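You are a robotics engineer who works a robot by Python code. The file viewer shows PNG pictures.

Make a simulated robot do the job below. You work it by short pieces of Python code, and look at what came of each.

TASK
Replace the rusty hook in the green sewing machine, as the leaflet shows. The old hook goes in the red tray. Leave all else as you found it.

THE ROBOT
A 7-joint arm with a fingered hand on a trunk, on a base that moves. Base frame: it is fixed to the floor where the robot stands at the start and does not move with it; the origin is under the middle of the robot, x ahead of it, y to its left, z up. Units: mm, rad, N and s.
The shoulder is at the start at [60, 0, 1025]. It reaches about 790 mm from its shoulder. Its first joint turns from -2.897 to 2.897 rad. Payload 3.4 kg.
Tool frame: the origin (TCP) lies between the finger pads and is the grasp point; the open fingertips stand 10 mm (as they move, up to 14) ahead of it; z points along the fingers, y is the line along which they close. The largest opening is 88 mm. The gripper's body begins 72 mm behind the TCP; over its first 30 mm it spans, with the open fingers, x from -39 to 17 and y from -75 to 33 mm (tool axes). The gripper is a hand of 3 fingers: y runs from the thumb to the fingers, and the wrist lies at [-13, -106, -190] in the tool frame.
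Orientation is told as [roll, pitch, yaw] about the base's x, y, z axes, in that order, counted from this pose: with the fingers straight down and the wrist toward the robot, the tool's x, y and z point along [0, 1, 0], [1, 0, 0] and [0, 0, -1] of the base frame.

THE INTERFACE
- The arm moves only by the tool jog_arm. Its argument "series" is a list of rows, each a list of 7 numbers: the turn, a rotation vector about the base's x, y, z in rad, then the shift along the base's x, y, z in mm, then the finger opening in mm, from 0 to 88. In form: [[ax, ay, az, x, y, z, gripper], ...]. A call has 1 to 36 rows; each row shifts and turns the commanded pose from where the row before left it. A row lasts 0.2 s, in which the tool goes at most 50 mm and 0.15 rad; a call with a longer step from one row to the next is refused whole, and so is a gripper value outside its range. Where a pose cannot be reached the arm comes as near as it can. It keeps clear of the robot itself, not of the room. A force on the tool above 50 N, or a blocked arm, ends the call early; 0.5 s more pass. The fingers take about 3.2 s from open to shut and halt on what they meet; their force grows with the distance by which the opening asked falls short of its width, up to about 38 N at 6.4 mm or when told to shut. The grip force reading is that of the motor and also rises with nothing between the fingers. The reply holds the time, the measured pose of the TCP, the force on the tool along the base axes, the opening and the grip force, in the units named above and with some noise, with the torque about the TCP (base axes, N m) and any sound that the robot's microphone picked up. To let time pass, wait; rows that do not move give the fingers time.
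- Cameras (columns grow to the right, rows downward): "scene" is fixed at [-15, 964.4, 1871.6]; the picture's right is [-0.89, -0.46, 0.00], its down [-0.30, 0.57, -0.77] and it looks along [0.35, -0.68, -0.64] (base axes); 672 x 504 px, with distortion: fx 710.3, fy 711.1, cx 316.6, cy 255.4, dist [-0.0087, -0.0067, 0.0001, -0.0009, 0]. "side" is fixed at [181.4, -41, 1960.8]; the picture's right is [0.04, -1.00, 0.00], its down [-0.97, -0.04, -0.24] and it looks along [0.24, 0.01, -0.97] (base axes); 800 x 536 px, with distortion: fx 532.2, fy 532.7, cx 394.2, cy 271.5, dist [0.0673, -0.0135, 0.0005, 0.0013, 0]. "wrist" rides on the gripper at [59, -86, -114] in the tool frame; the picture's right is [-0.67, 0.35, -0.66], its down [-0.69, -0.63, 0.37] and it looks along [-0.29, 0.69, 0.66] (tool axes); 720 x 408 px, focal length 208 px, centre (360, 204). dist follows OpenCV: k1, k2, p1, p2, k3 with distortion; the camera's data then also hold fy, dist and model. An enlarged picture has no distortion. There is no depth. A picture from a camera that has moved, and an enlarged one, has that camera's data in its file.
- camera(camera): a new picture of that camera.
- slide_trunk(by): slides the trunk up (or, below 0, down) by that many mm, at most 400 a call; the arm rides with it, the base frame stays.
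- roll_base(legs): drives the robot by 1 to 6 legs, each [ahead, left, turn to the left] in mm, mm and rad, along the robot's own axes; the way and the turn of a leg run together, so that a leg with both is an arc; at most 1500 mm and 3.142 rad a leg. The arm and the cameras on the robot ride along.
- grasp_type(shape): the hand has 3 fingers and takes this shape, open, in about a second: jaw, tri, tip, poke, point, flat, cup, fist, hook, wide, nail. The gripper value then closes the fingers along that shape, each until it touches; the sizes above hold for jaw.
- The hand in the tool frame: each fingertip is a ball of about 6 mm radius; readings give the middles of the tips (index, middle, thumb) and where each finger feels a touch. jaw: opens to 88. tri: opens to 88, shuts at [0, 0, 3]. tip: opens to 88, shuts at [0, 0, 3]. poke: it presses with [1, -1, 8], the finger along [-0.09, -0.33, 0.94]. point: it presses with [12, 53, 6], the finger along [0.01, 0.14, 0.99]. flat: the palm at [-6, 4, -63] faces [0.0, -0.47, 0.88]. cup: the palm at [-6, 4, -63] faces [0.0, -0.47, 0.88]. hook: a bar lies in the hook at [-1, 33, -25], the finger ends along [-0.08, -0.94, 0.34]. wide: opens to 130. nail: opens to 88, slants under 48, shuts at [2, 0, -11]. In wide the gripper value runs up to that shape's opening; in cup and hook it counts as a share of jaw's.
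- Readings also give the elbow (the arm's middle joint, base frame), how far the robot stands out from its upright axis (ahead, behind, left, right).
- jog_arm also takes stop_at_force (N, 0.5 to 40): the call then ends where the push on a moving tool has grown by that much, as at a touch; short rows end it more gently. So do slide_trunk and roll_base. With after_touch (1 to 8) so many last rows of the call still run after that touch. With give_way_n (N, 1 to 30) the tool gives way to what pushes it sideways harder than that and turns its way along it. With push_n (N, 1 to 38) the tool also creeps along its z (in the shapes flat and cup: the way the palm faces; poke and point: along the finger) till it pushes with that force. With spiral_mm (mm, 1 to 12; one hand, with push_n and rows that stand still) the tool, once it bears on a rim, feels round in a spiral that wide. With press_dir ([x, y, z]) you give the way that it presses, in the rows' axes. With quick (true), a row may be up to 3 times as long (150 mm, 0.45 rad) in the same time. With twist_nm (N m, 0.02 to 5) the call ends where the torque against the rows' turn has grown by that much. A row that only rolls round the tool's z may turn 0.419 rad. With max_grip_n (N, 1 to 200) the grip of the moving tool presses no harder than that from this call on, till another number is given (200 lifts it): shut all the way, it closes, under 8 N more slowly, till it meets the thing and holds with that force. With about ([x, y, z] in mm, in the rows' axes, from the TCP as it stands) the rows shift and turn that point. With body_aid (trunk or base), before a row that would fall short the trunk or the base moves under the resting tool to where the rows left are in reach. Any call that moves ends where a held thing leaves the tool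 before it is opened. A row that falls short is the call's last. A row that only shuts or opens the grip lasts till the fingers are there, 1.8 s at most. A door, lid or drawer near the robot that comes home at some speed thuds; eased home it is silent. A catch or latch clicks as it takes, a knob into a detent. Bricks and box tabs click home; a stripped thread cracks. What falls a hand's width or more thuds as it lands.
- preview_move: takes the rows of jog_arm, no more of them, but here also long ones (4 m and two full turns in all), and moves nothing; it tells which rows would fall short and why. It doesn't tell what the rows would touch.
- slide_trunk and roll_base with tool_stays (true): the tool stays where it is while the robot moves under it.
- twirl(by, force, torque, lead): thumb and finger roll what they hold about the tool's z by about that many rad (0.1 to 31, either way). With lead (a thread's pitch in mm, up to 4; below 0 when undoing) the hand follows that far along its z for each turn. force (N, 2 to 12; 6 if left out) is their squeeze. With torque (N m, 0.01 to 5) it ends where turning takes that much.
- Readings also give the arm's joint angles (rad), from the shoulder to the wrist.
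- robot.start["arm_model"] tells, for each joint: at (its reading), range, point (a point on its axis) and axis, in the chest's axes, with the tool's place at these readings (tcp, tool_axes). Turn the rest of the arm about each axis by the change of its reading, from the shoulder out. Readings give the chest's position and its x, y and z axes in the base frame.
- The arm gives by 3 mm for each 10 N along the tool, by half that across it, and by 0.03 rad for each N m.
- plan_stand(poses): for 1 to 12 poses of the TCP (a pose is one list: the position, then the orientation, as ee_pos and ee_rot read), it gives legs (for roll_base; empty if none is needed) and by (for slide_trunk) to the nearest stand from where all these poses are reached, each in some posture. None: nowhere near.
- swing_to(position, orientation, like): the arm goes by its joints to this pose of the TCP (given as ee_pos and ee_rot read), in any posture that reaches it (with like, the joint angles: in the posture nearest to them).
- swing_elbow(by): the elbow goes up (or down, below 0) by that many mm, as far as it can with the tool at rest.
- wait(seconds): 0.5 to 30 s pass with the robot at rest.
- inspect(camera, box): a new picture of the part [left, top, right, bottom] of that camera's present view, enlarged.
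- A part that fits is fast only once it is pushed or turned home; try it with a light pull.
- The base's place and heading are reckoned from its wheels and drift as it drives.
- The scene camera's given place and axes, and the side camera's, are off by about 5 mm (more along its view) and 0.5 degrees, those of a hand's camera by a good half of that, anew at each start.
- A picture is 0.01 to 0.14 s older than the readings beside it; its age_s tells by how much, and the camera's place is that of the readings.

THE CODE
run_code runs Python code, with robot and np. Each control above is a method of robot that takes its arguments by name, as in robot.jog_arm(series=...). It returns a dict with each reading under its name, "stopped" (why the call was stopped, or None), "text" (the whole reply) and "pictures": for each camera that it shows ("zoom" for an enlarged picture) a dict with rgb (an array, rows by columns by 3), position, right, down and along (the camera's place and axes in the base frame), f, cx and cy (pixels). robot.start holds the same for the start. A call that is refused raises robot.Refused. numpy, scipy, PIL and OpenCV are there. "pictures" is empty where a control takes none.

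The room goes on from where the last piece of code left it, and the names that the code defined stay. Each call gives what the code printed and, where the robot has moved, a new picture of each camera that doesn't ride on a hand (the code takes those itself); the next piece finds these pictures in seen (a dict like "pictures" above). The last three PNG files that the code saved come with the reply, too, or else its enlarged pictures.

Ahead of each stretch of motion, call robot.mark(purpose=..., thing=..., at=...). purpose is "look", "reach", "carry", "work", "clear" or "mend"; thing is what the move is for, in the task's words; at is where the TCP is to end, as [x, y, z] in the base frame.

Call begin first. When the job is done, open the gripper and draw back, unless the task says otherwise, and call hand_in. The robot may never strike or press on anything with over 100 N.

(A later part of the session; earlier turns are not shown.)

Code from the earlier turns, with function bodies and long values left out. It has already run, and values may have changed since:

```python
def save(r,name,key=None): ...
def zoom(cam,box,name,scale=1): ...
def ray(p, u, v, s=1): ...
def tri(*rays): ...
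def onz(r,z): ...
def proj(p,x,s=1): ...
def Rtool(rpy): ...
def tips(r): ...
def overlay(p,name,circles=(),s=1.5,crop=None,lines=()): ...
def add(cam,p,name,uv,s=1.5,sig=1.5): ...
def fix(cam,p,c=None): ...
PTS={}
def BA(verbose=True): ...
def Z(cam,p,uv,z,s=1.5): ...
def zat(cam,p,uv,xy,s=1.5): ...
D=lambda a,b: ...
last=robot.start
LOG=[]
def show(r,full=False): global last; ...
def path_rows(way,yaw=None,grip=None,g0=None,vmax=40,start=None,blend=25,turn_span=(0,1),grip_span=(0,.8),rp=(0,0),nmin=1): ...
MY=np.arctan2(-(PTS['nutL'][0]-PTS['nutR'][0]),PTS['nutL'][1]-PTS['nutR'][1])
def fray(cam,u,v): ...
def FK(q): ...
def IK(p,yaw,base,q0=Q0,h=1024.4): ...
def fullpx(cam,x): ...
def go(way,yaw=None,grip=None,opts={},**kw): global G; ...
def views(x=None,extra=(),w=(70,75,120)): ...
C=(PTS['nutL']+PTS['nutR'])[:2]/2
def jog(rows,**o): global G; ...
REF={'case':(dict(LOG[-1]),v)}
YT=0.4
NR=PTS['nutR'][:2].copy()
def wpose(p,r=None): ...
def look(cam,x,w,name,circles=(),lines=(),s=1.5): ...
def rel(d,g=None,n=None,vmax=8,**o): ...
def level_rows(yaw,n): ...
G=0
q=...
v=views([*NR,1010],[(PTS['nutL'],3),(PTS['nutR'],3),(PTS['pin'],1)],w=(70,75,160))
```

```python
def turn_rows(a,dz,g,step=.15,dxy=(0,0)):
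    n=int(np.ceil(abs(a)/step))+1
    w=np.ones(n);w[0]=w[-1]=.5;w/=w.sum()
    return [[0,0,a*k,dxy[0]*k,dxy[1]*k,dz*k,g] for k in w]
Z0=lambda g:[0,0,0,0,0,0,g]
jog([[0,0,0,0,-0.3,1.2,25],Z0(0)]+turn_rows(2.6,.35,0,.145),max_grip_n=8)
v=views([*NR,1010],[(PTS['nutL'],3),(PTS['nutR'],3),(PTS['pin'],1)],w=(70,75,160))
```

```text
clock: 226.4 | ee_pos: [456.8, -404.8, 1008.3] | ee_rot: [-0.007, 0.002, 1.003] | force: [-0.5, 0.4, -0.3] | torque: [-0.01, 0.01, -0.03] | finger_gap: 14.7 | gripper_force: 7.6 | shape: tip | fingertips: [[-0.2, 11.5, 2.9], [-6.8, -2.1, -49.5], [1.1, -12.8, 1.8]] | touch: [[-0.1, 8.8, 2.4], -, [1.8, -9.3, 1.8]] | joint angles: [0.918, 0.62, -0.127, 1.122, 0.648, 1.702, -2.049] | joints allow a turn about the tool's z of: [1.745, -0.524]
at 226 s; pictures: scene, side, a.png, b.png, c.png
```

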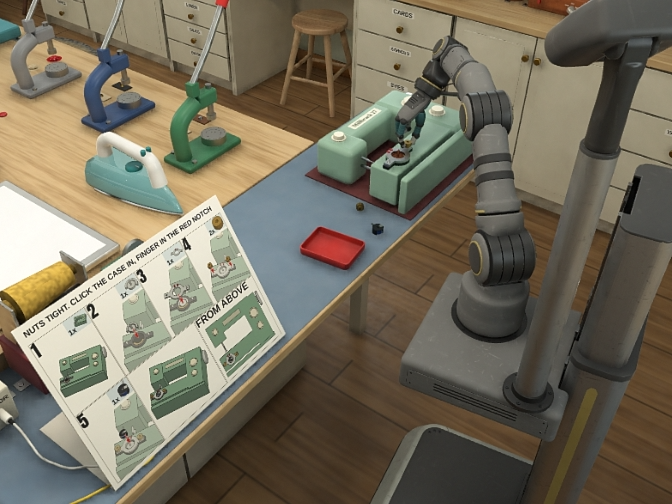

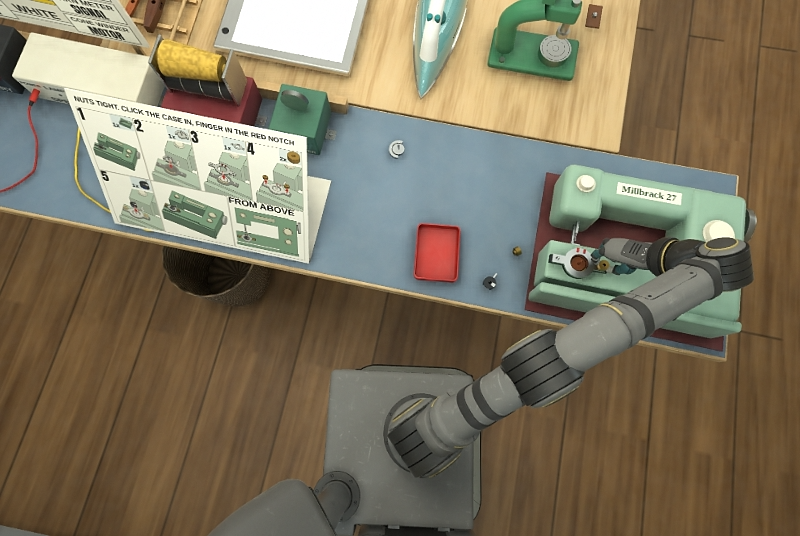

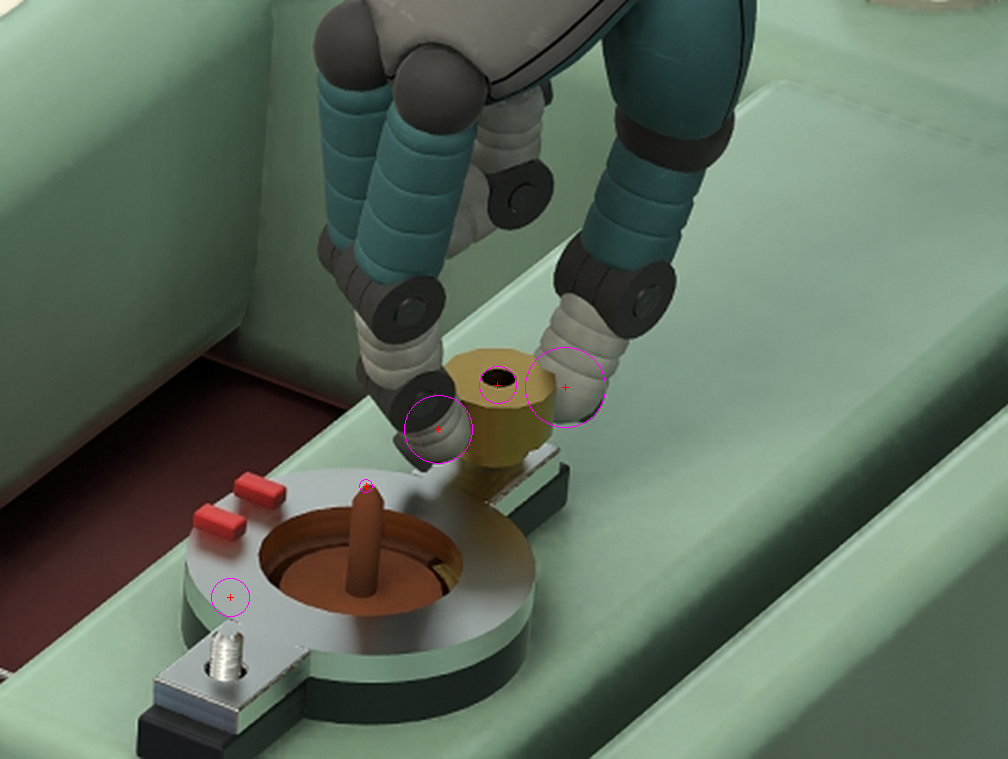

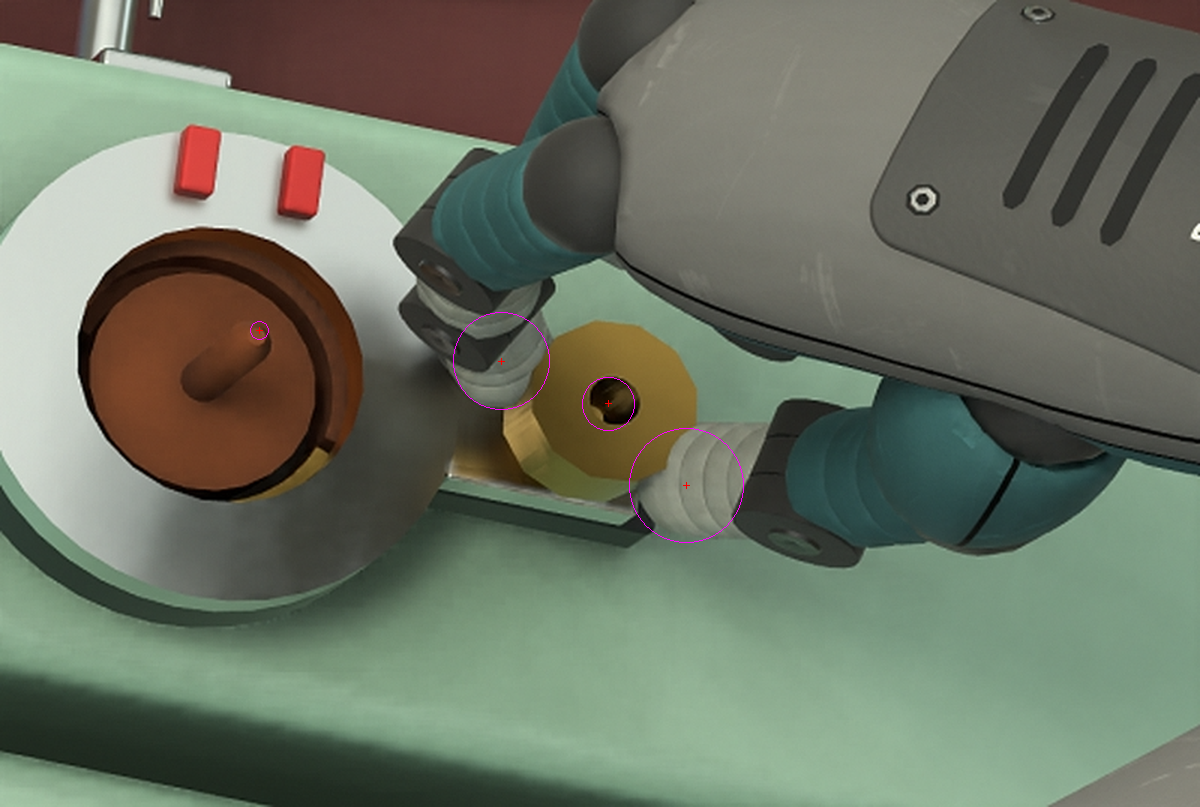

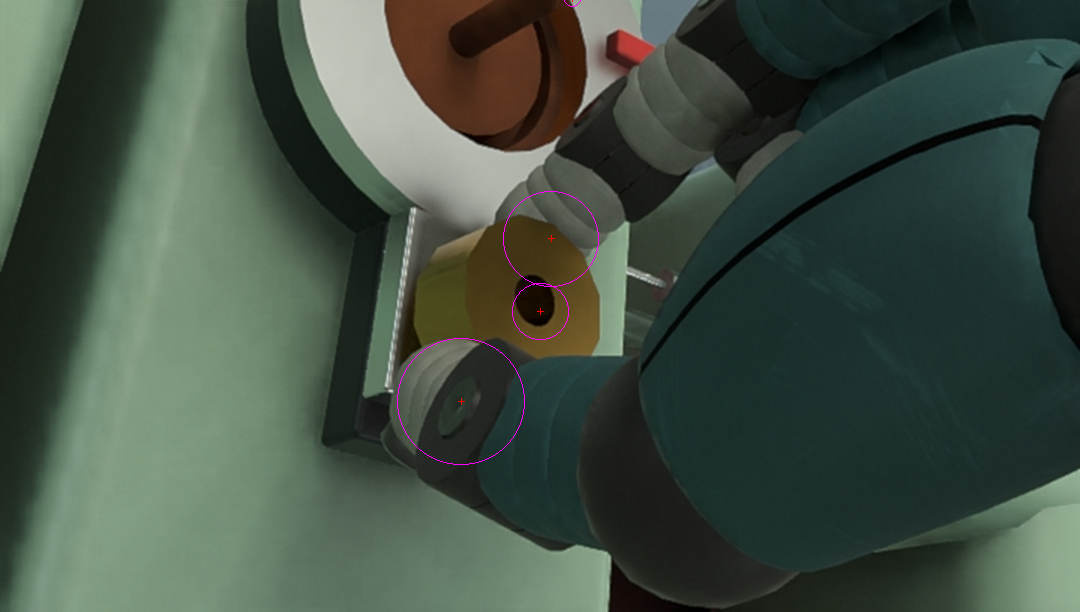

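```python
def ok(r): 
    assert r['stopped'] is None and 'thud' not in r['text'],'check'
    return r
for i in range(3):
    ok(jog([Z0(26)]+turn_rows(-2.6,0.3 if i==0 else 0,26,.2)))
    ok(jog([Z0(0)]+turn_rows(2.6,.35,0,.145)))
jog([[0,0,0,0,0,1,0]]*7,stop_at_force=2.5)
v=views([*NR,1012],[(PTS['nutL'],3),(PTS['nutR'],3),(PTS['pin'],1)],w=(70,75,160))
```

```text
clock: 230.9 | ee_pos: [457.8, -405.0, 1009.4] | ee_rot: [0.001, 0.003, -1.594] | force: [-0.2, 0.5, 0.0] | torque: [-0.05, -0.01, 0.0] | finger_gap: 24.6 | gripper_force: 0.1 | shape: tip | fingertips: [[0.0, 19.7, 3.8], [-6.8, -4.5, -40.5], [0.2, -18.9, 2.2]] | joint angles: [0.391, 0.134, -0.232, 1.806, -0.635, 0.918, 1.304] | joints allow a turn about the tool's z of: [1.571, -0.698]
clock: 236.1 | ee_pos: [459.1, -404.7, 1009.3] | ee_rot: [0.001, -0.001, 1.003] | force: [1.2, 0.8, 1.3] | torque: [0.01, -0.04, -0.01] | finger_gap: 13.7 | gripper_force: 4.1 | shape: tip | fingertips: [[0.6, 11.5, 4.5], [-7.2, -2.0, -47.5], [0.9, -13.7, 1.9]] | touch: [[1.2, 7.1, 3.6], -, [-0.5, -8.7, 1.6]] | joint angles: [0.909, 0.627, -0.141, 1.115, 0.656, 1.707, -2.047] | joints allow a turn about the tool's z of: [1.745, -0.524]
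clock: 240.7 | ee_pos: [458.6, -404.3, 1009.1] | ee_rot: [-0.003, 0.0, -1.599] | force: [0.0, 0.1, -0.9] | torque: [0.0, 0.01, 0.02] | finger_gap: 27.3 | gripper_force: 0.0 | shape: tip | fingertips: [[-0.1, 18.4, 4.5], [-8.3, -5.3, -40.5], [-0.1, -18.7, 2.0]] | joint angles: [0.374, 0.134, -0.246, 1.81, -0.637, 0.922, 1.309] | joints allow a turn about the tool's z of: [1.571, -0.698]
clock: 246.1 | ee_pos: [456.7, -406.4, 1009.1] | ee_rot: [0.003, 0.0, 1.005] | force: [1.5, 0.6, 1.7] | torque: [0.0, -0.03, 0.02] | finger_gap: 12.4 | gripper_force: 8.4 | shape: tip | fingertips: [[0.7, 12.2, 3.5], [-7.2, -1.8, -49.0], [0.1, -13.0, 2.4]] | touch: [[0.2, 8.9, 3.1], -, [1.0, -8.9, 1.8]] | joint angles: [0.904, 0.627, -0.15, 1.115, 0.658, 1.712, -2.053] | joints allow a turn about the tool's z of: [1.745, -0.524]
clock: 250.5 | ee_pos: [457.0, -406.5, 1009.5] | ee_rot: [0.003, 0.003, -1.596] | force: [0.2, 0.8, 0.3] | torque: [0.02, -0.02, 0.01] | finger_gap: 24.8 | gripper_force: 0.2 | shape: tip | fingertips: [[-0.3, 18.4, 3.7], [-7.5, -3.3, -39.0], [-0.1, -18.7, 1.8]] | joint angles: [0.368, 0.133, -0.257, 1.81, -0.63, 0.916, 1.299] | joints allow a turn about the tool's z of: [1.571, -0.698]
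clock: 255.7 | ee_pos: [457.2, -405.9, 1008.8] | ee_rot: [-0.002, 0.004, 1.005] | force: [-0.7, 2.9, 1.3] | torque: [0.03, -0.01, 0.0] | finger_gap: 14.8 | gripper_force: 8.2 | shape: tip | fingertips: [[0.4, 12.3, 3.1], [-7.4, -2.2, -48.8], [0.8, -14.3, 1.8]] | touch: [[-0.1, 7.8, 3.0], -, [0.5, -8.6, 1.8]] | joint angles: [0.899, 0.623, -0.154, 1.121, 0.66, 1.705, -2.056] | joints allow a turn about the tool's z of: [1.745, -0.524]
clock: 257.2 | ee_pos: [458.0, -405.6, 1010.4] | ee_rot: [-0.004, 0.004, 1.005] | force: [0.0, 2.0, 0.2] | torque: [0.01, -0.01, -0.02] | finger_gap: 15.1 | gripper_force: 7.8 | shape: tip | fingertips: [[0.8, 11.6, 2.8], [-7.4, -2.2, -48.8], [-1.1, -13.4, 2.0]] | touch: [[0.0, 8.3, 3.1], -, [0.2, -9.9, 1.8]] | joint angles: [0.901, 0.627, -0.154, 1.11, 0.66, 1.714, -2.051] | joints allow a turn about the tool's z of: [1.745, -0.349] | stopped in row 5: the force on the tool changed by as much as was asked; the commanded pose now lies on the row's line, as far along as the tool got
at 257 s; pictures: scene, side, a.png, b.png, c.png
```

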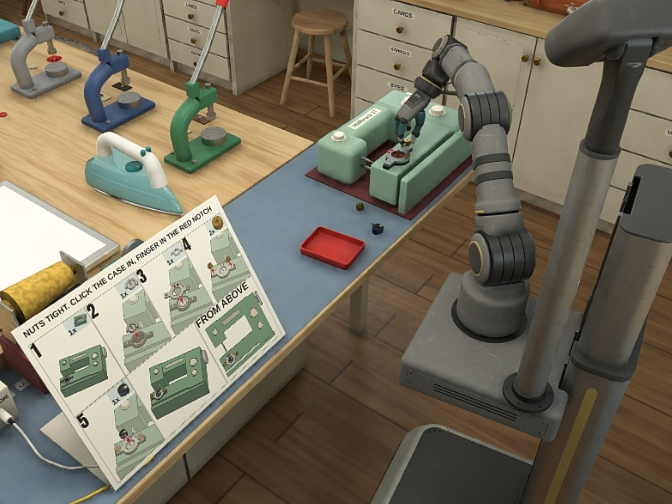

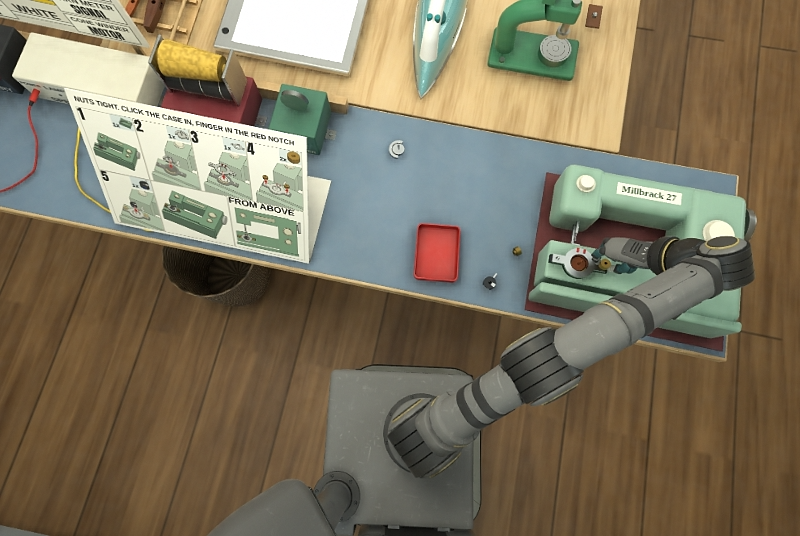

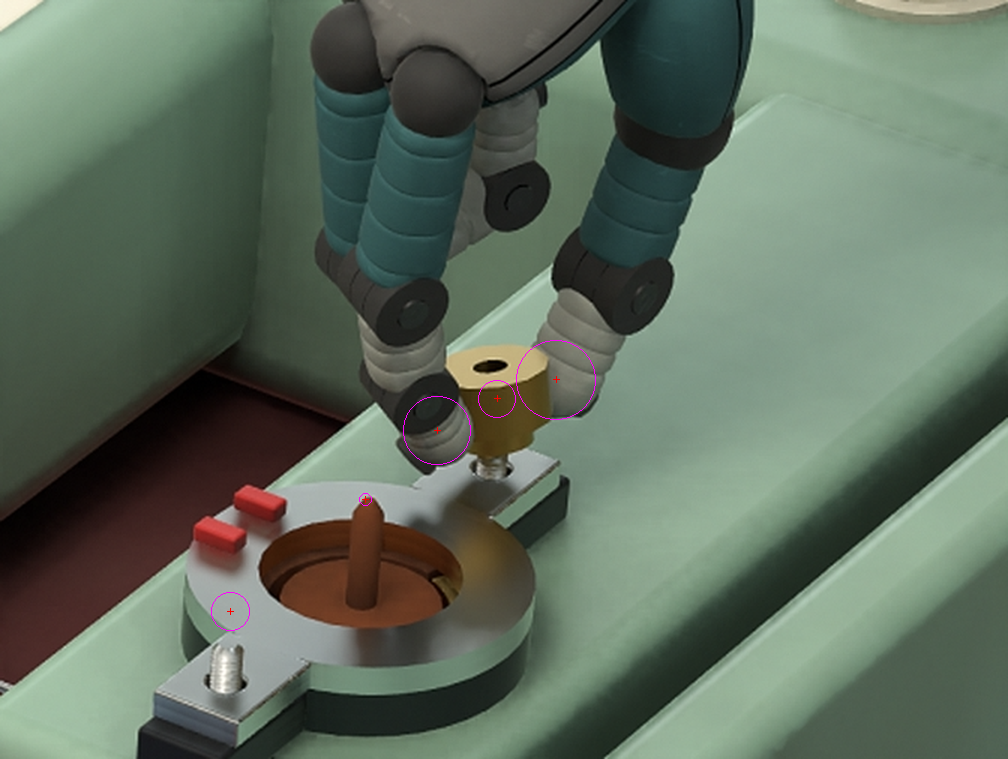

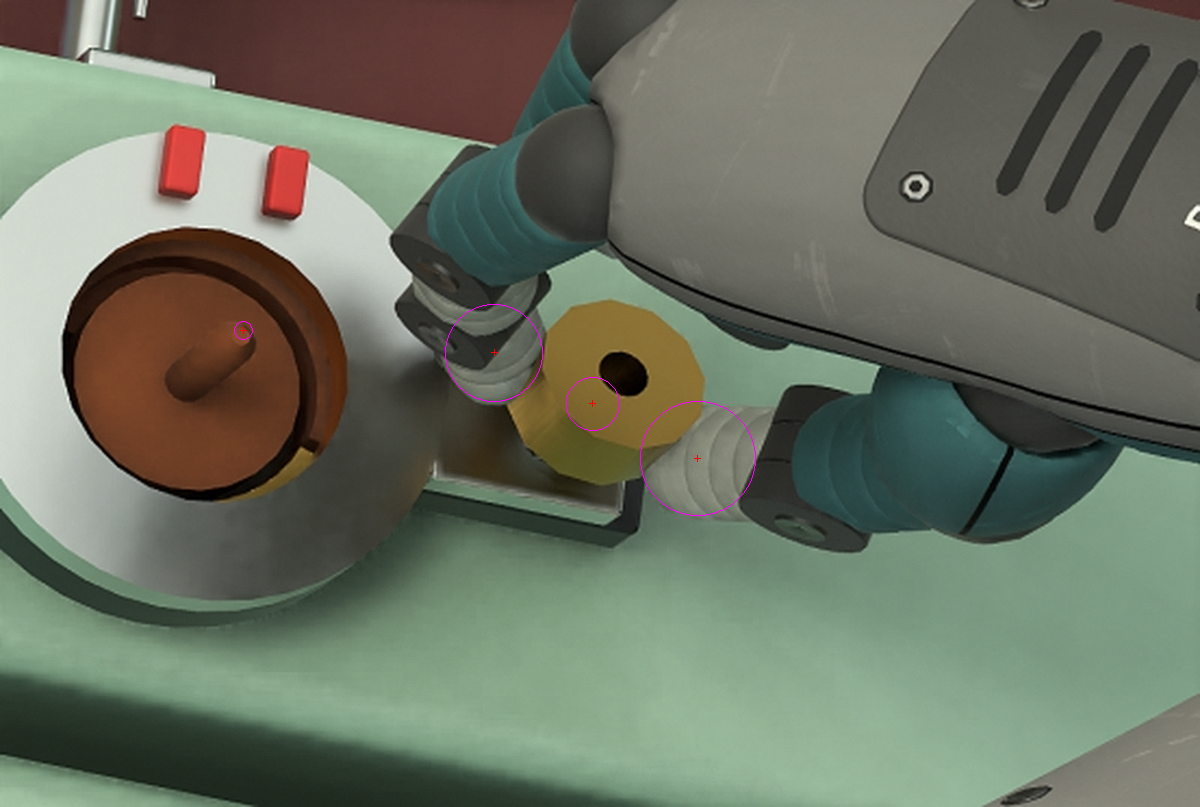

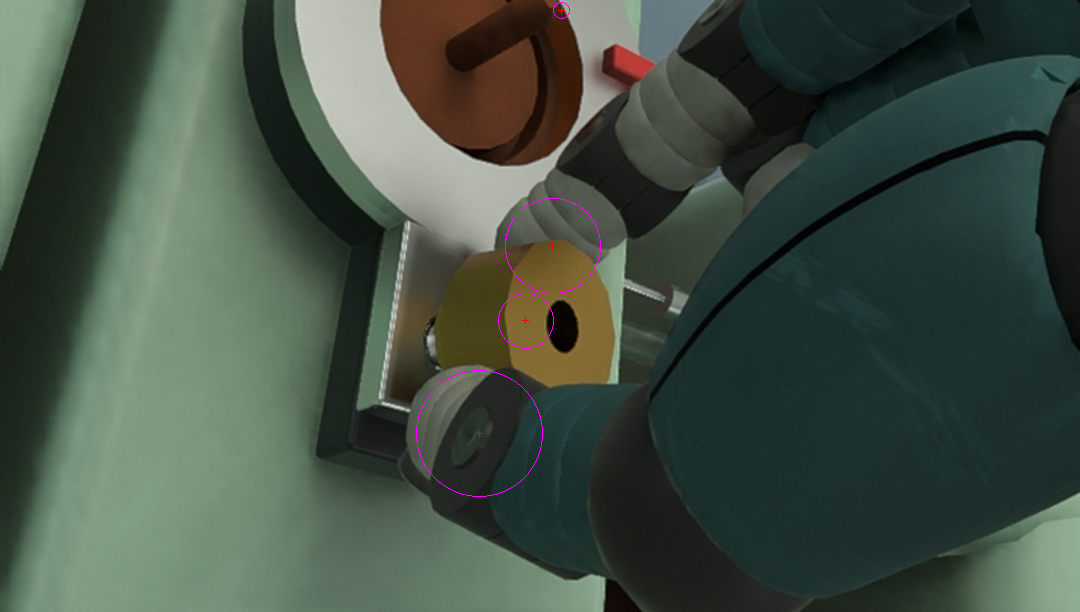

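```python
def T2c(v,a,b): return tri(ray(fix('scene',v[0]),*a,1.5),ray(fix('side',v[1]),*b,1.5))
print(T2c(v,(490,366),(623,373)))
robot.mark(purpose='carry',thing='right nut',at=[585,-215,891])
jog([[0,0,0,0,.3,1.5,0],[0,0,0,0,.2,2,0],[0,0,0,0,0,3,0],[0,0,0,0,0,5,0],[0,0,0,0,0,6,0],[0,0,0,0,0,4,0]])
v=views(np.array(last['ee_pos']),w=(70,75,160))
```

```text
(array([ 459.747, -407.31 , 1014.317]), [0.04407208282575592, 0.04407208282577965])
clock: 258.9 | ee_pos: [458.9, -405.4, 1031.4] | ee_rot: [-0.001, 0.004, 1.004] | force: [0.5, 0.4, 0.5] | torque: [0.01, 0.01, 0.0] | finger_gap: 13.2 | gripper_force: 8.3 | shape: tip | fingertips: [[1.1, 11.1, 3.0], [-7.4, -2.2, -48.8], [-0.3, -14.7, 1.1]] | touch: [[1.2, 8.2, 3.1], -, [0.4, -9.9, 2.4]] | joint angles: [0.908, 0.627, -0.148, 1.038, 0.665, 1.77, -2.007] | joints allow a turn about the tool's z of: [4.014, -0.349]
at 259 s; pictures: scene, side, a.png, b.png, c.png
```

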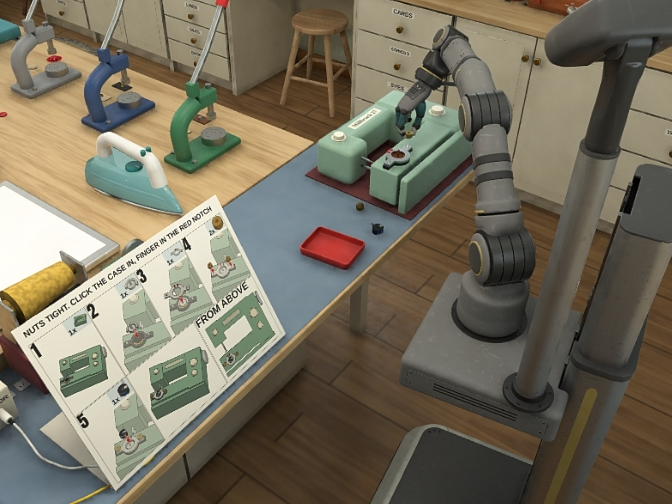

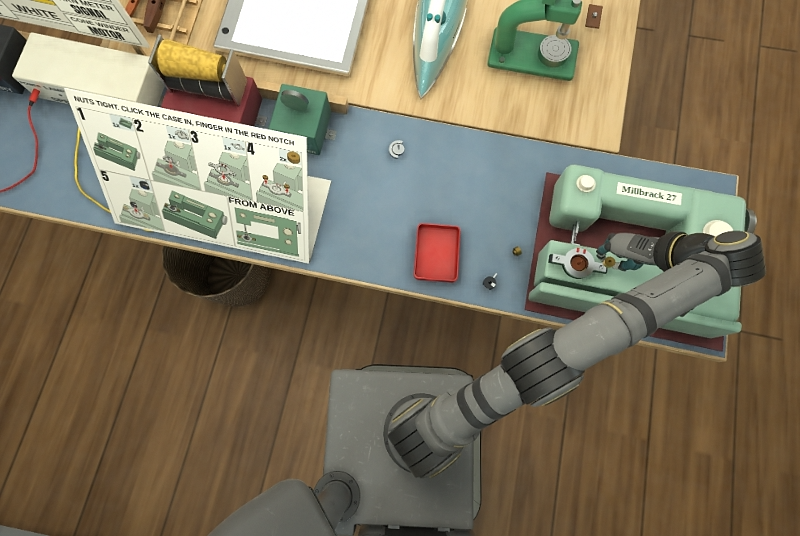

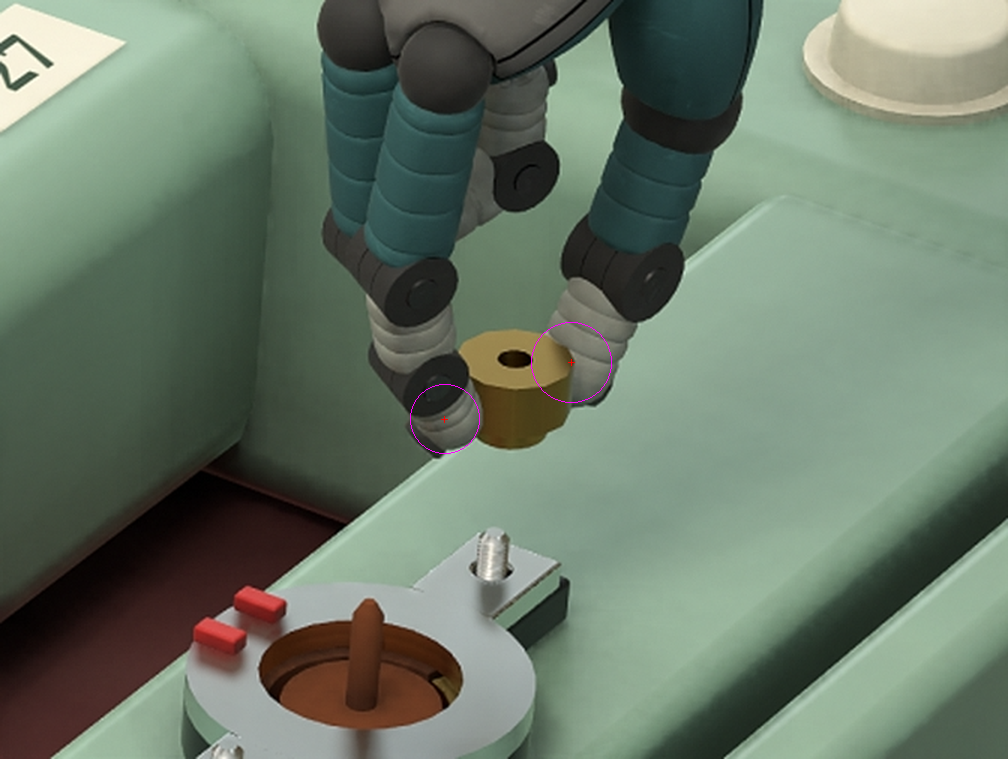

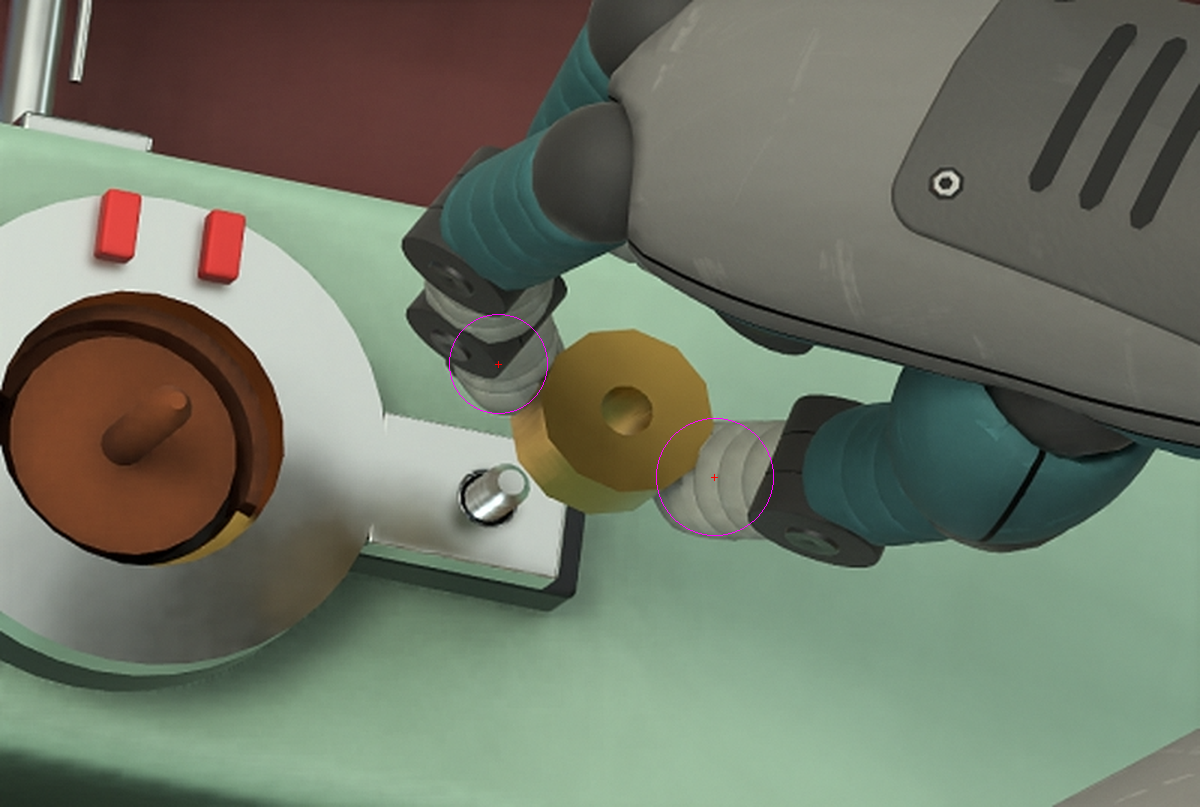

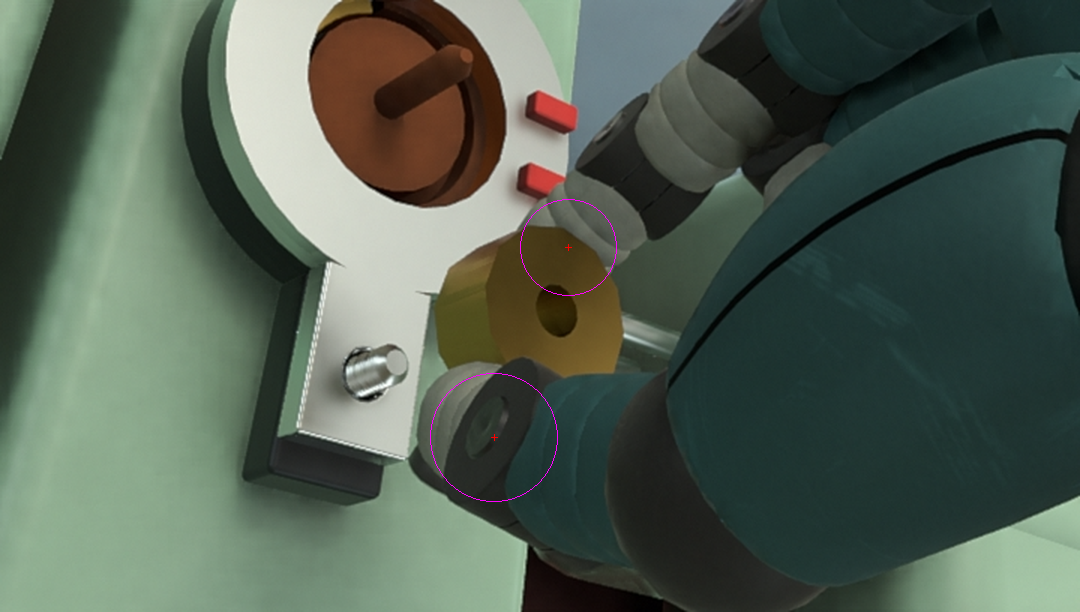

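```python
print(T2c(v,(514,358),(627,410)), 'stud top',T2c(v,(494,533),(512,481)))
assert G==0
PNR=np.array([580,-215.])
ok(go([[500,-330,1050],[*PNR,1030],[*PNR,898]],YT,0,blend=50,turn_span=(.05,.65),vmax=32))
assert last['finger_gap']>10
jog([[0,0,0,0,0,-1,0]]*12,stop_at_force=2)
v=views(w=(70,75,160))
```

```text
(array([ 457.071, -406.595, 1035.594]), [0.016515238380865233, 0.01651523838067924]) stud top (array([ 457.547, -405.855, 1003.353]), [0.06151690114572032, 0.061516901145902275])
clock: 262.4 | ee_pos: [579.8, -212.3, 898.5] | ee_rot: [0.0, -0.001, 0.406] | force: [0.7, -1.2, -0.4] | torque: [0.0, -0.01, -0.01] | finger_gap: 12.7 | gripper_force: 8.4 | shape: tip | fingertips: [[0.4, 11.8, 2.9], [-7.4, -2.2, -48.8], [0.4, -12.8, 1.5]] | touch: [[0.0, 7.9, 3.4], -, [-0.5, -8.7, 1.6]] | joint angles: [0.499, 0.36, 0.024, 1.89, 0.874, 0.642, -1.538] | joints allow a turn about the tool's z of: [0.524, -2.269]
clock: 265.2 | ee_pos: [579.7, -214.0, 889.7] | ee_rot: [-0.002, -0.003, 0.404] | force: [-0.4, -0.4, 2.0] | torque: [0.02, -0.02, -0.02] | finger_gap: 12.7 | gripper_force: 8.3 | shape: tip | fingertips: [[0.4, 11.8, 2.9], [-7.4, -2.2, -48.8], [0.4, -12.8, 1.5]] | touch: [[0.7, 8.7, 4.8], -, [0.0, -9.3, 1.7]] | joint angles: [0.51, 0.377, 0.033, 1.895, 0.897, 0.627, -1.571] | joints allow a turn about the tool's z of: [0.524, -2.443] | stopped in row 12: the force on the tool changed by as much as was asked; the commanded pose now lies on the row's line, as far along as the tool got
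at 265 s; pictures: scene, side, a.png, b.png, c.png
```

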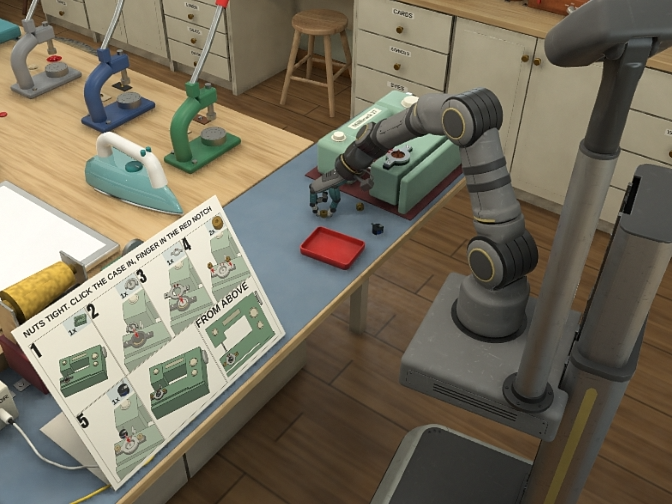

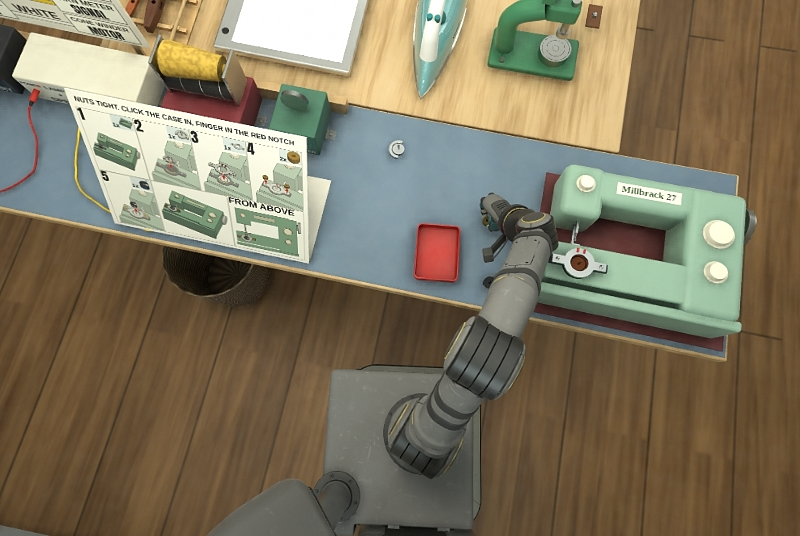

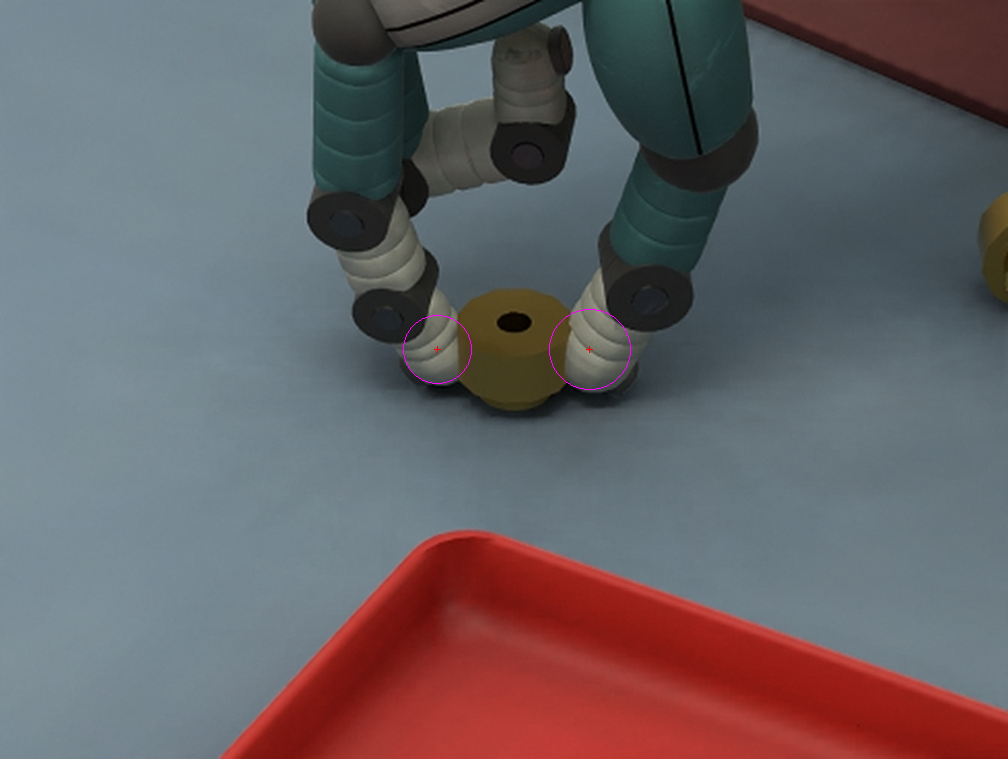

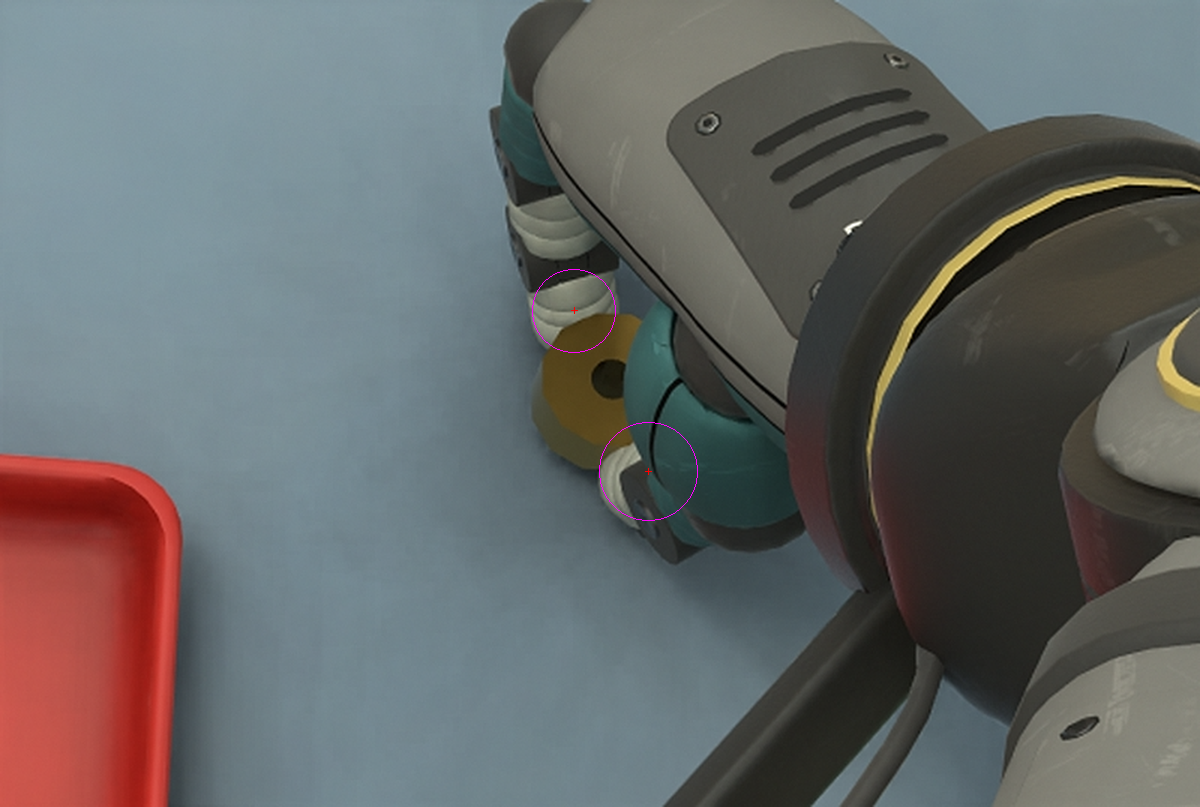

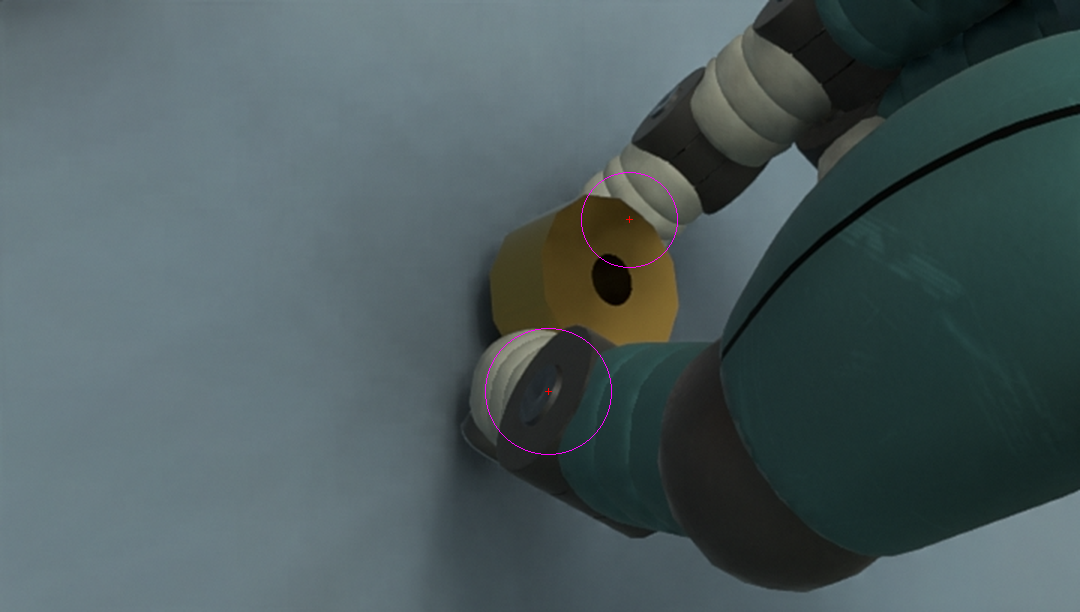

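```python
REF['nutR_down']=(dict(LOG[-1]),v)
robot.mark(purpose='clear',thing='right nut',at=[580,-215,930])
jog([[0,0,0,0,0,0.5,0],Z0(28),[0,0,0,0,0,6,29],[0,0,0,0,0,14,33],[0,0,0,0,0,20,38]])
robot.mark(purpose='reach',thing='ring',at=[*map(float,C),999])
show(robot.grasp_type(shape='tri'));G=88
p=last['ee_pos']
go([[p[0],p[1],1052],[*C,1052],[*C,1020]],MY,68,blend=45,turn_span=(.1,.85),grip_span=(.1,.7))
t=tips(last)
v=views([*C,1003],[(t[1],5.5)],w=(70,85,220))
```

```text
clock: 267.6 | ee_pos: [577.9, -214.7, 930.6] | ee_rot: [-0.002, -0.001, 0.404] | force: [1.0, 0.8, -0.1] | torque: [0.01, -0.02, -0.01] | finger_gap: 36.5 | gripper_force: 0.1 | shape: tip | fingertips: [[0.0, 25.5, 3.7], [-7.1, -2.7, -39.4], [0.9, -25.5, 3.0]] | joint angles: [0.485, 0.291, 0.0, 1.866, 0.803, 0.71, -1.442] | joints allow a turn about the tool's z of: [0.524, -1.92]
clock: 268.5 | ee_pos: [577.8, -214.7, 930.6] | ee_rot: [-0.002, -0.001, 0.404] | force: [-0.4, 0.3, 0.0] | torque: [-0.02, 0.02, -0.04] | finger_gap: 79.9 | gripper_force: 0.0 | shape: tri | fingertips: [[7.0, 50.0, 1.9], [-7.6, 46.3, 4.6], [0.2, -50.2, 1.0]] | joint angles: [0.483, 0.291, 0.0, 1.866, 0.803, 0.712, -1.442]
clock: 271.3 | ee_pos: [465.4, -366.2, 1020.8] | ee_rot: [0.003, -0.005, -0.172] | force: [0.5, 0.2, 0.0] | torque: [0.04, -0.01, -0.03] | finger_gap: 66.1 | gripper_force: 0.1 | shape: tri | fingertips: [[6.9, 39.5, 3.1], [-6.5, 40.1, 2.6], [-0.1, -40.8, 2.5]] | joint angles: [0.618, 0.031, -0.293, 1.892, 0.614, 0.806, -1.073] | joints allow a turn about the tool's z of: [2.967, -1.745]
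at 271 s; pictures: scene, side, a.png, b.png, c.png
```

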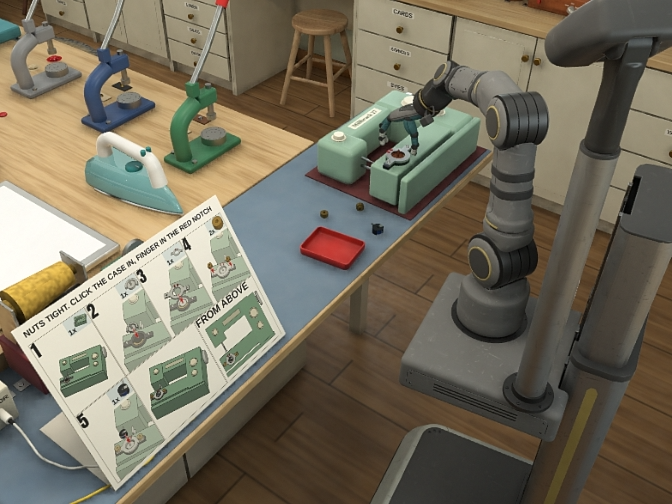

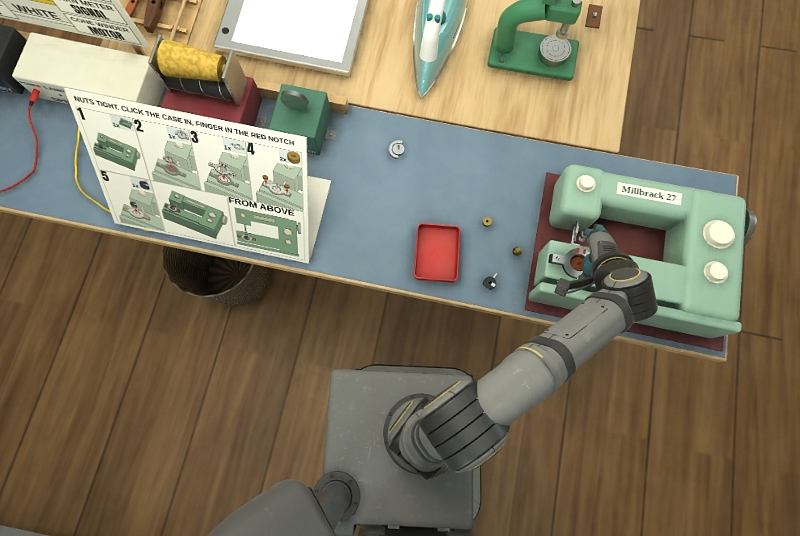

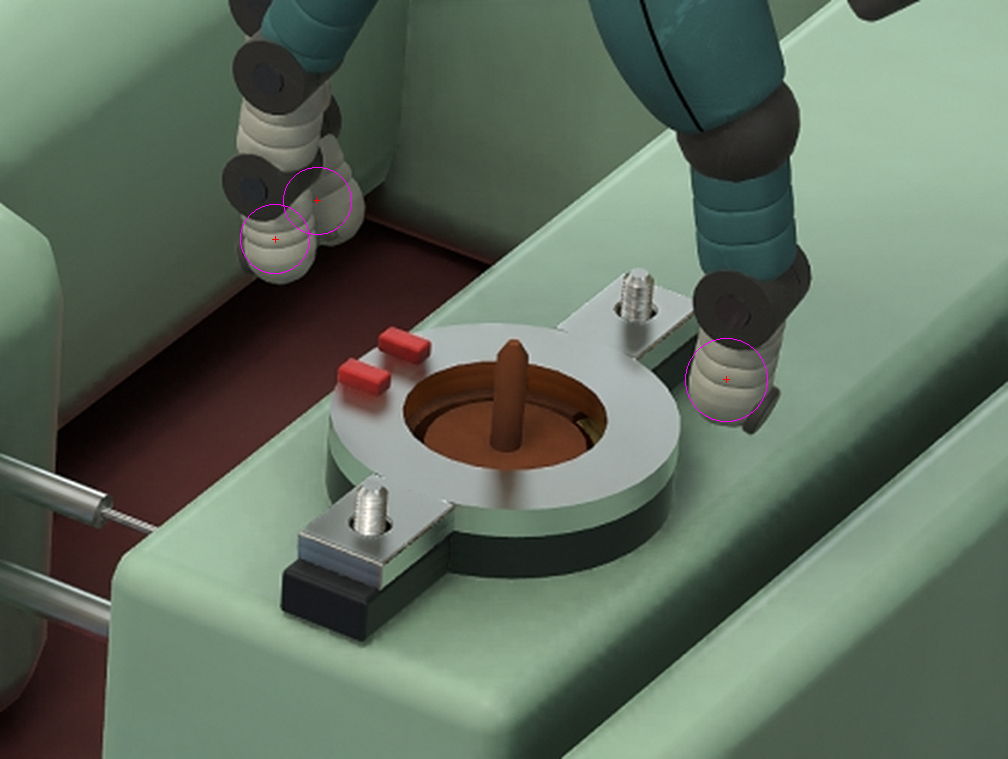

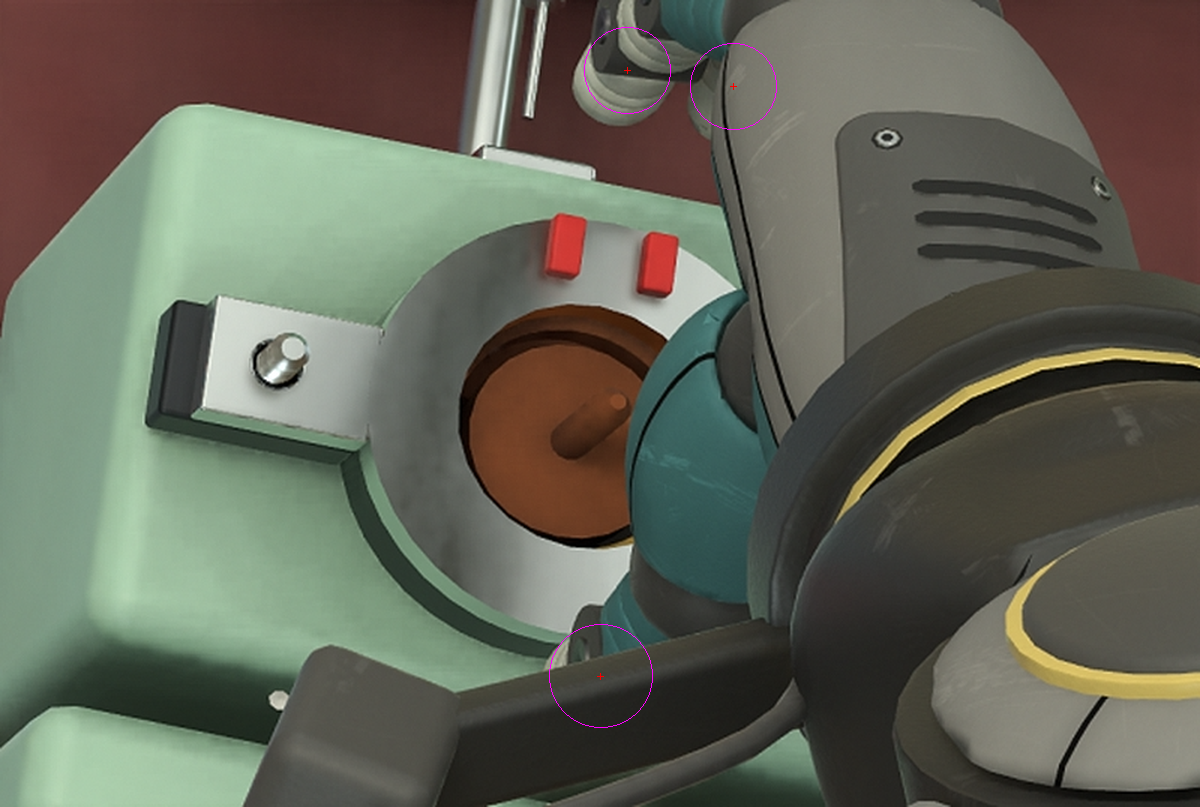

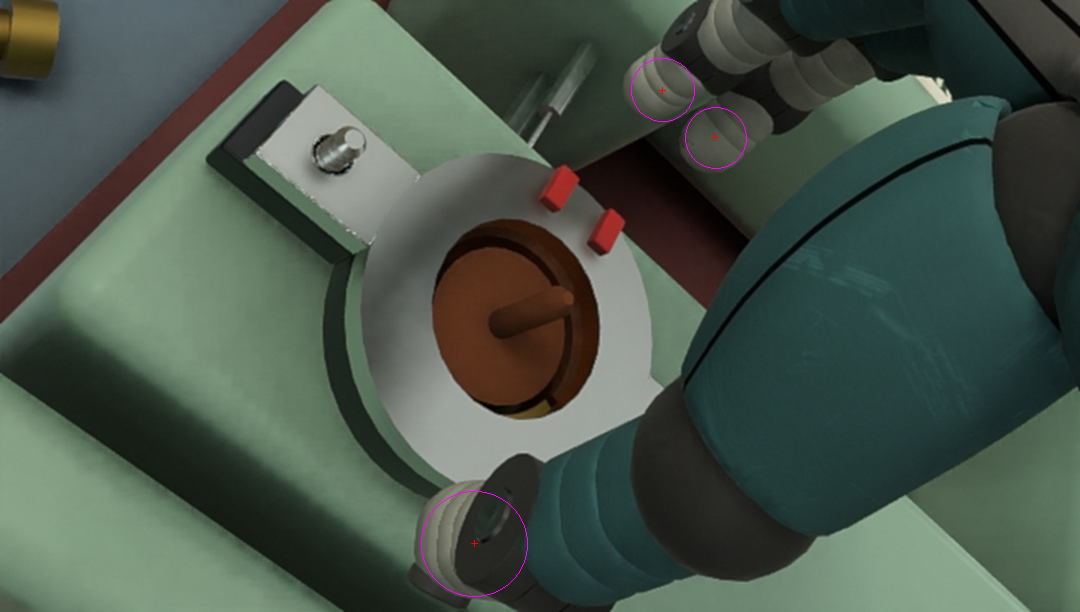

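```python
print('studL',T2c(v,(372,485),(293,348)))
SL=T2c(v,(372,485),(293,348))[0]
ok(rel([-1.0,-0.5,-21.0],66,stop_at_force=4))
jog([Z0(0),Z0(0),Z0(0)],max_grip_n=8)
t=tips(last)
v=views([*C,1000],[(t[1],5.5)],w=(70,85,220))
```

```text
studL (array([ 470.778, -326.377, 1003.978]), [0.0011853439799090204, 0.001185343980006039])
clock: 272.7 | ee_pos: [464.7, -366.0, 999.6] | ee_rot: [0.003, -0.004, -0.172] | force: [-0.8, 0.6, 0.0] | torque: [-0.01, -0.01, -0.01] | finger_gap: 64.6 | gripper_force: 0.0 | shape: tri | fingertips: [[6.9, 39.5, 3.1], [-6.9, 39.8, 2.8], [-0.5, -40.0, 1.4]] | joint angles: [0.621, 0.052, -0.293, 1.939, 0.661, 0.757, -1.136] | joints allow a turn about the tool's z of: [0.349, -1.92]
clock: 274.3 | ee_pos: [464.5, -366.0, 999.6] | ee_rot: [0.003, -0.004, -0.172] | force: [-0.6, 0.2, 0.2] | mean force: [-0.2, 0.07, 0.1] | torque: [0.06, 0.01, -0.03] | finger_gap: 49.4 | gripper_force: 8.0 | shape: tri | fingertips: [[6.8, 32.2, 2.4], [-6.8, 32.0, 3.0], [-0.9, -31.1, 1.8]] | touch: [[7.3, 27.2, 2.4], [-6.5, 27.8, 2.1], [-1.2, -26.3, 2.1]] | joint angles: [0.621, 0.051, -0.293, 1.939, 0.661, 0.757, -1.134] | joints allow a turn about the tool's z of: [0.349, -1.92]
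at 274 s; pictures: scene, side, a.png, b.png, c.png
```

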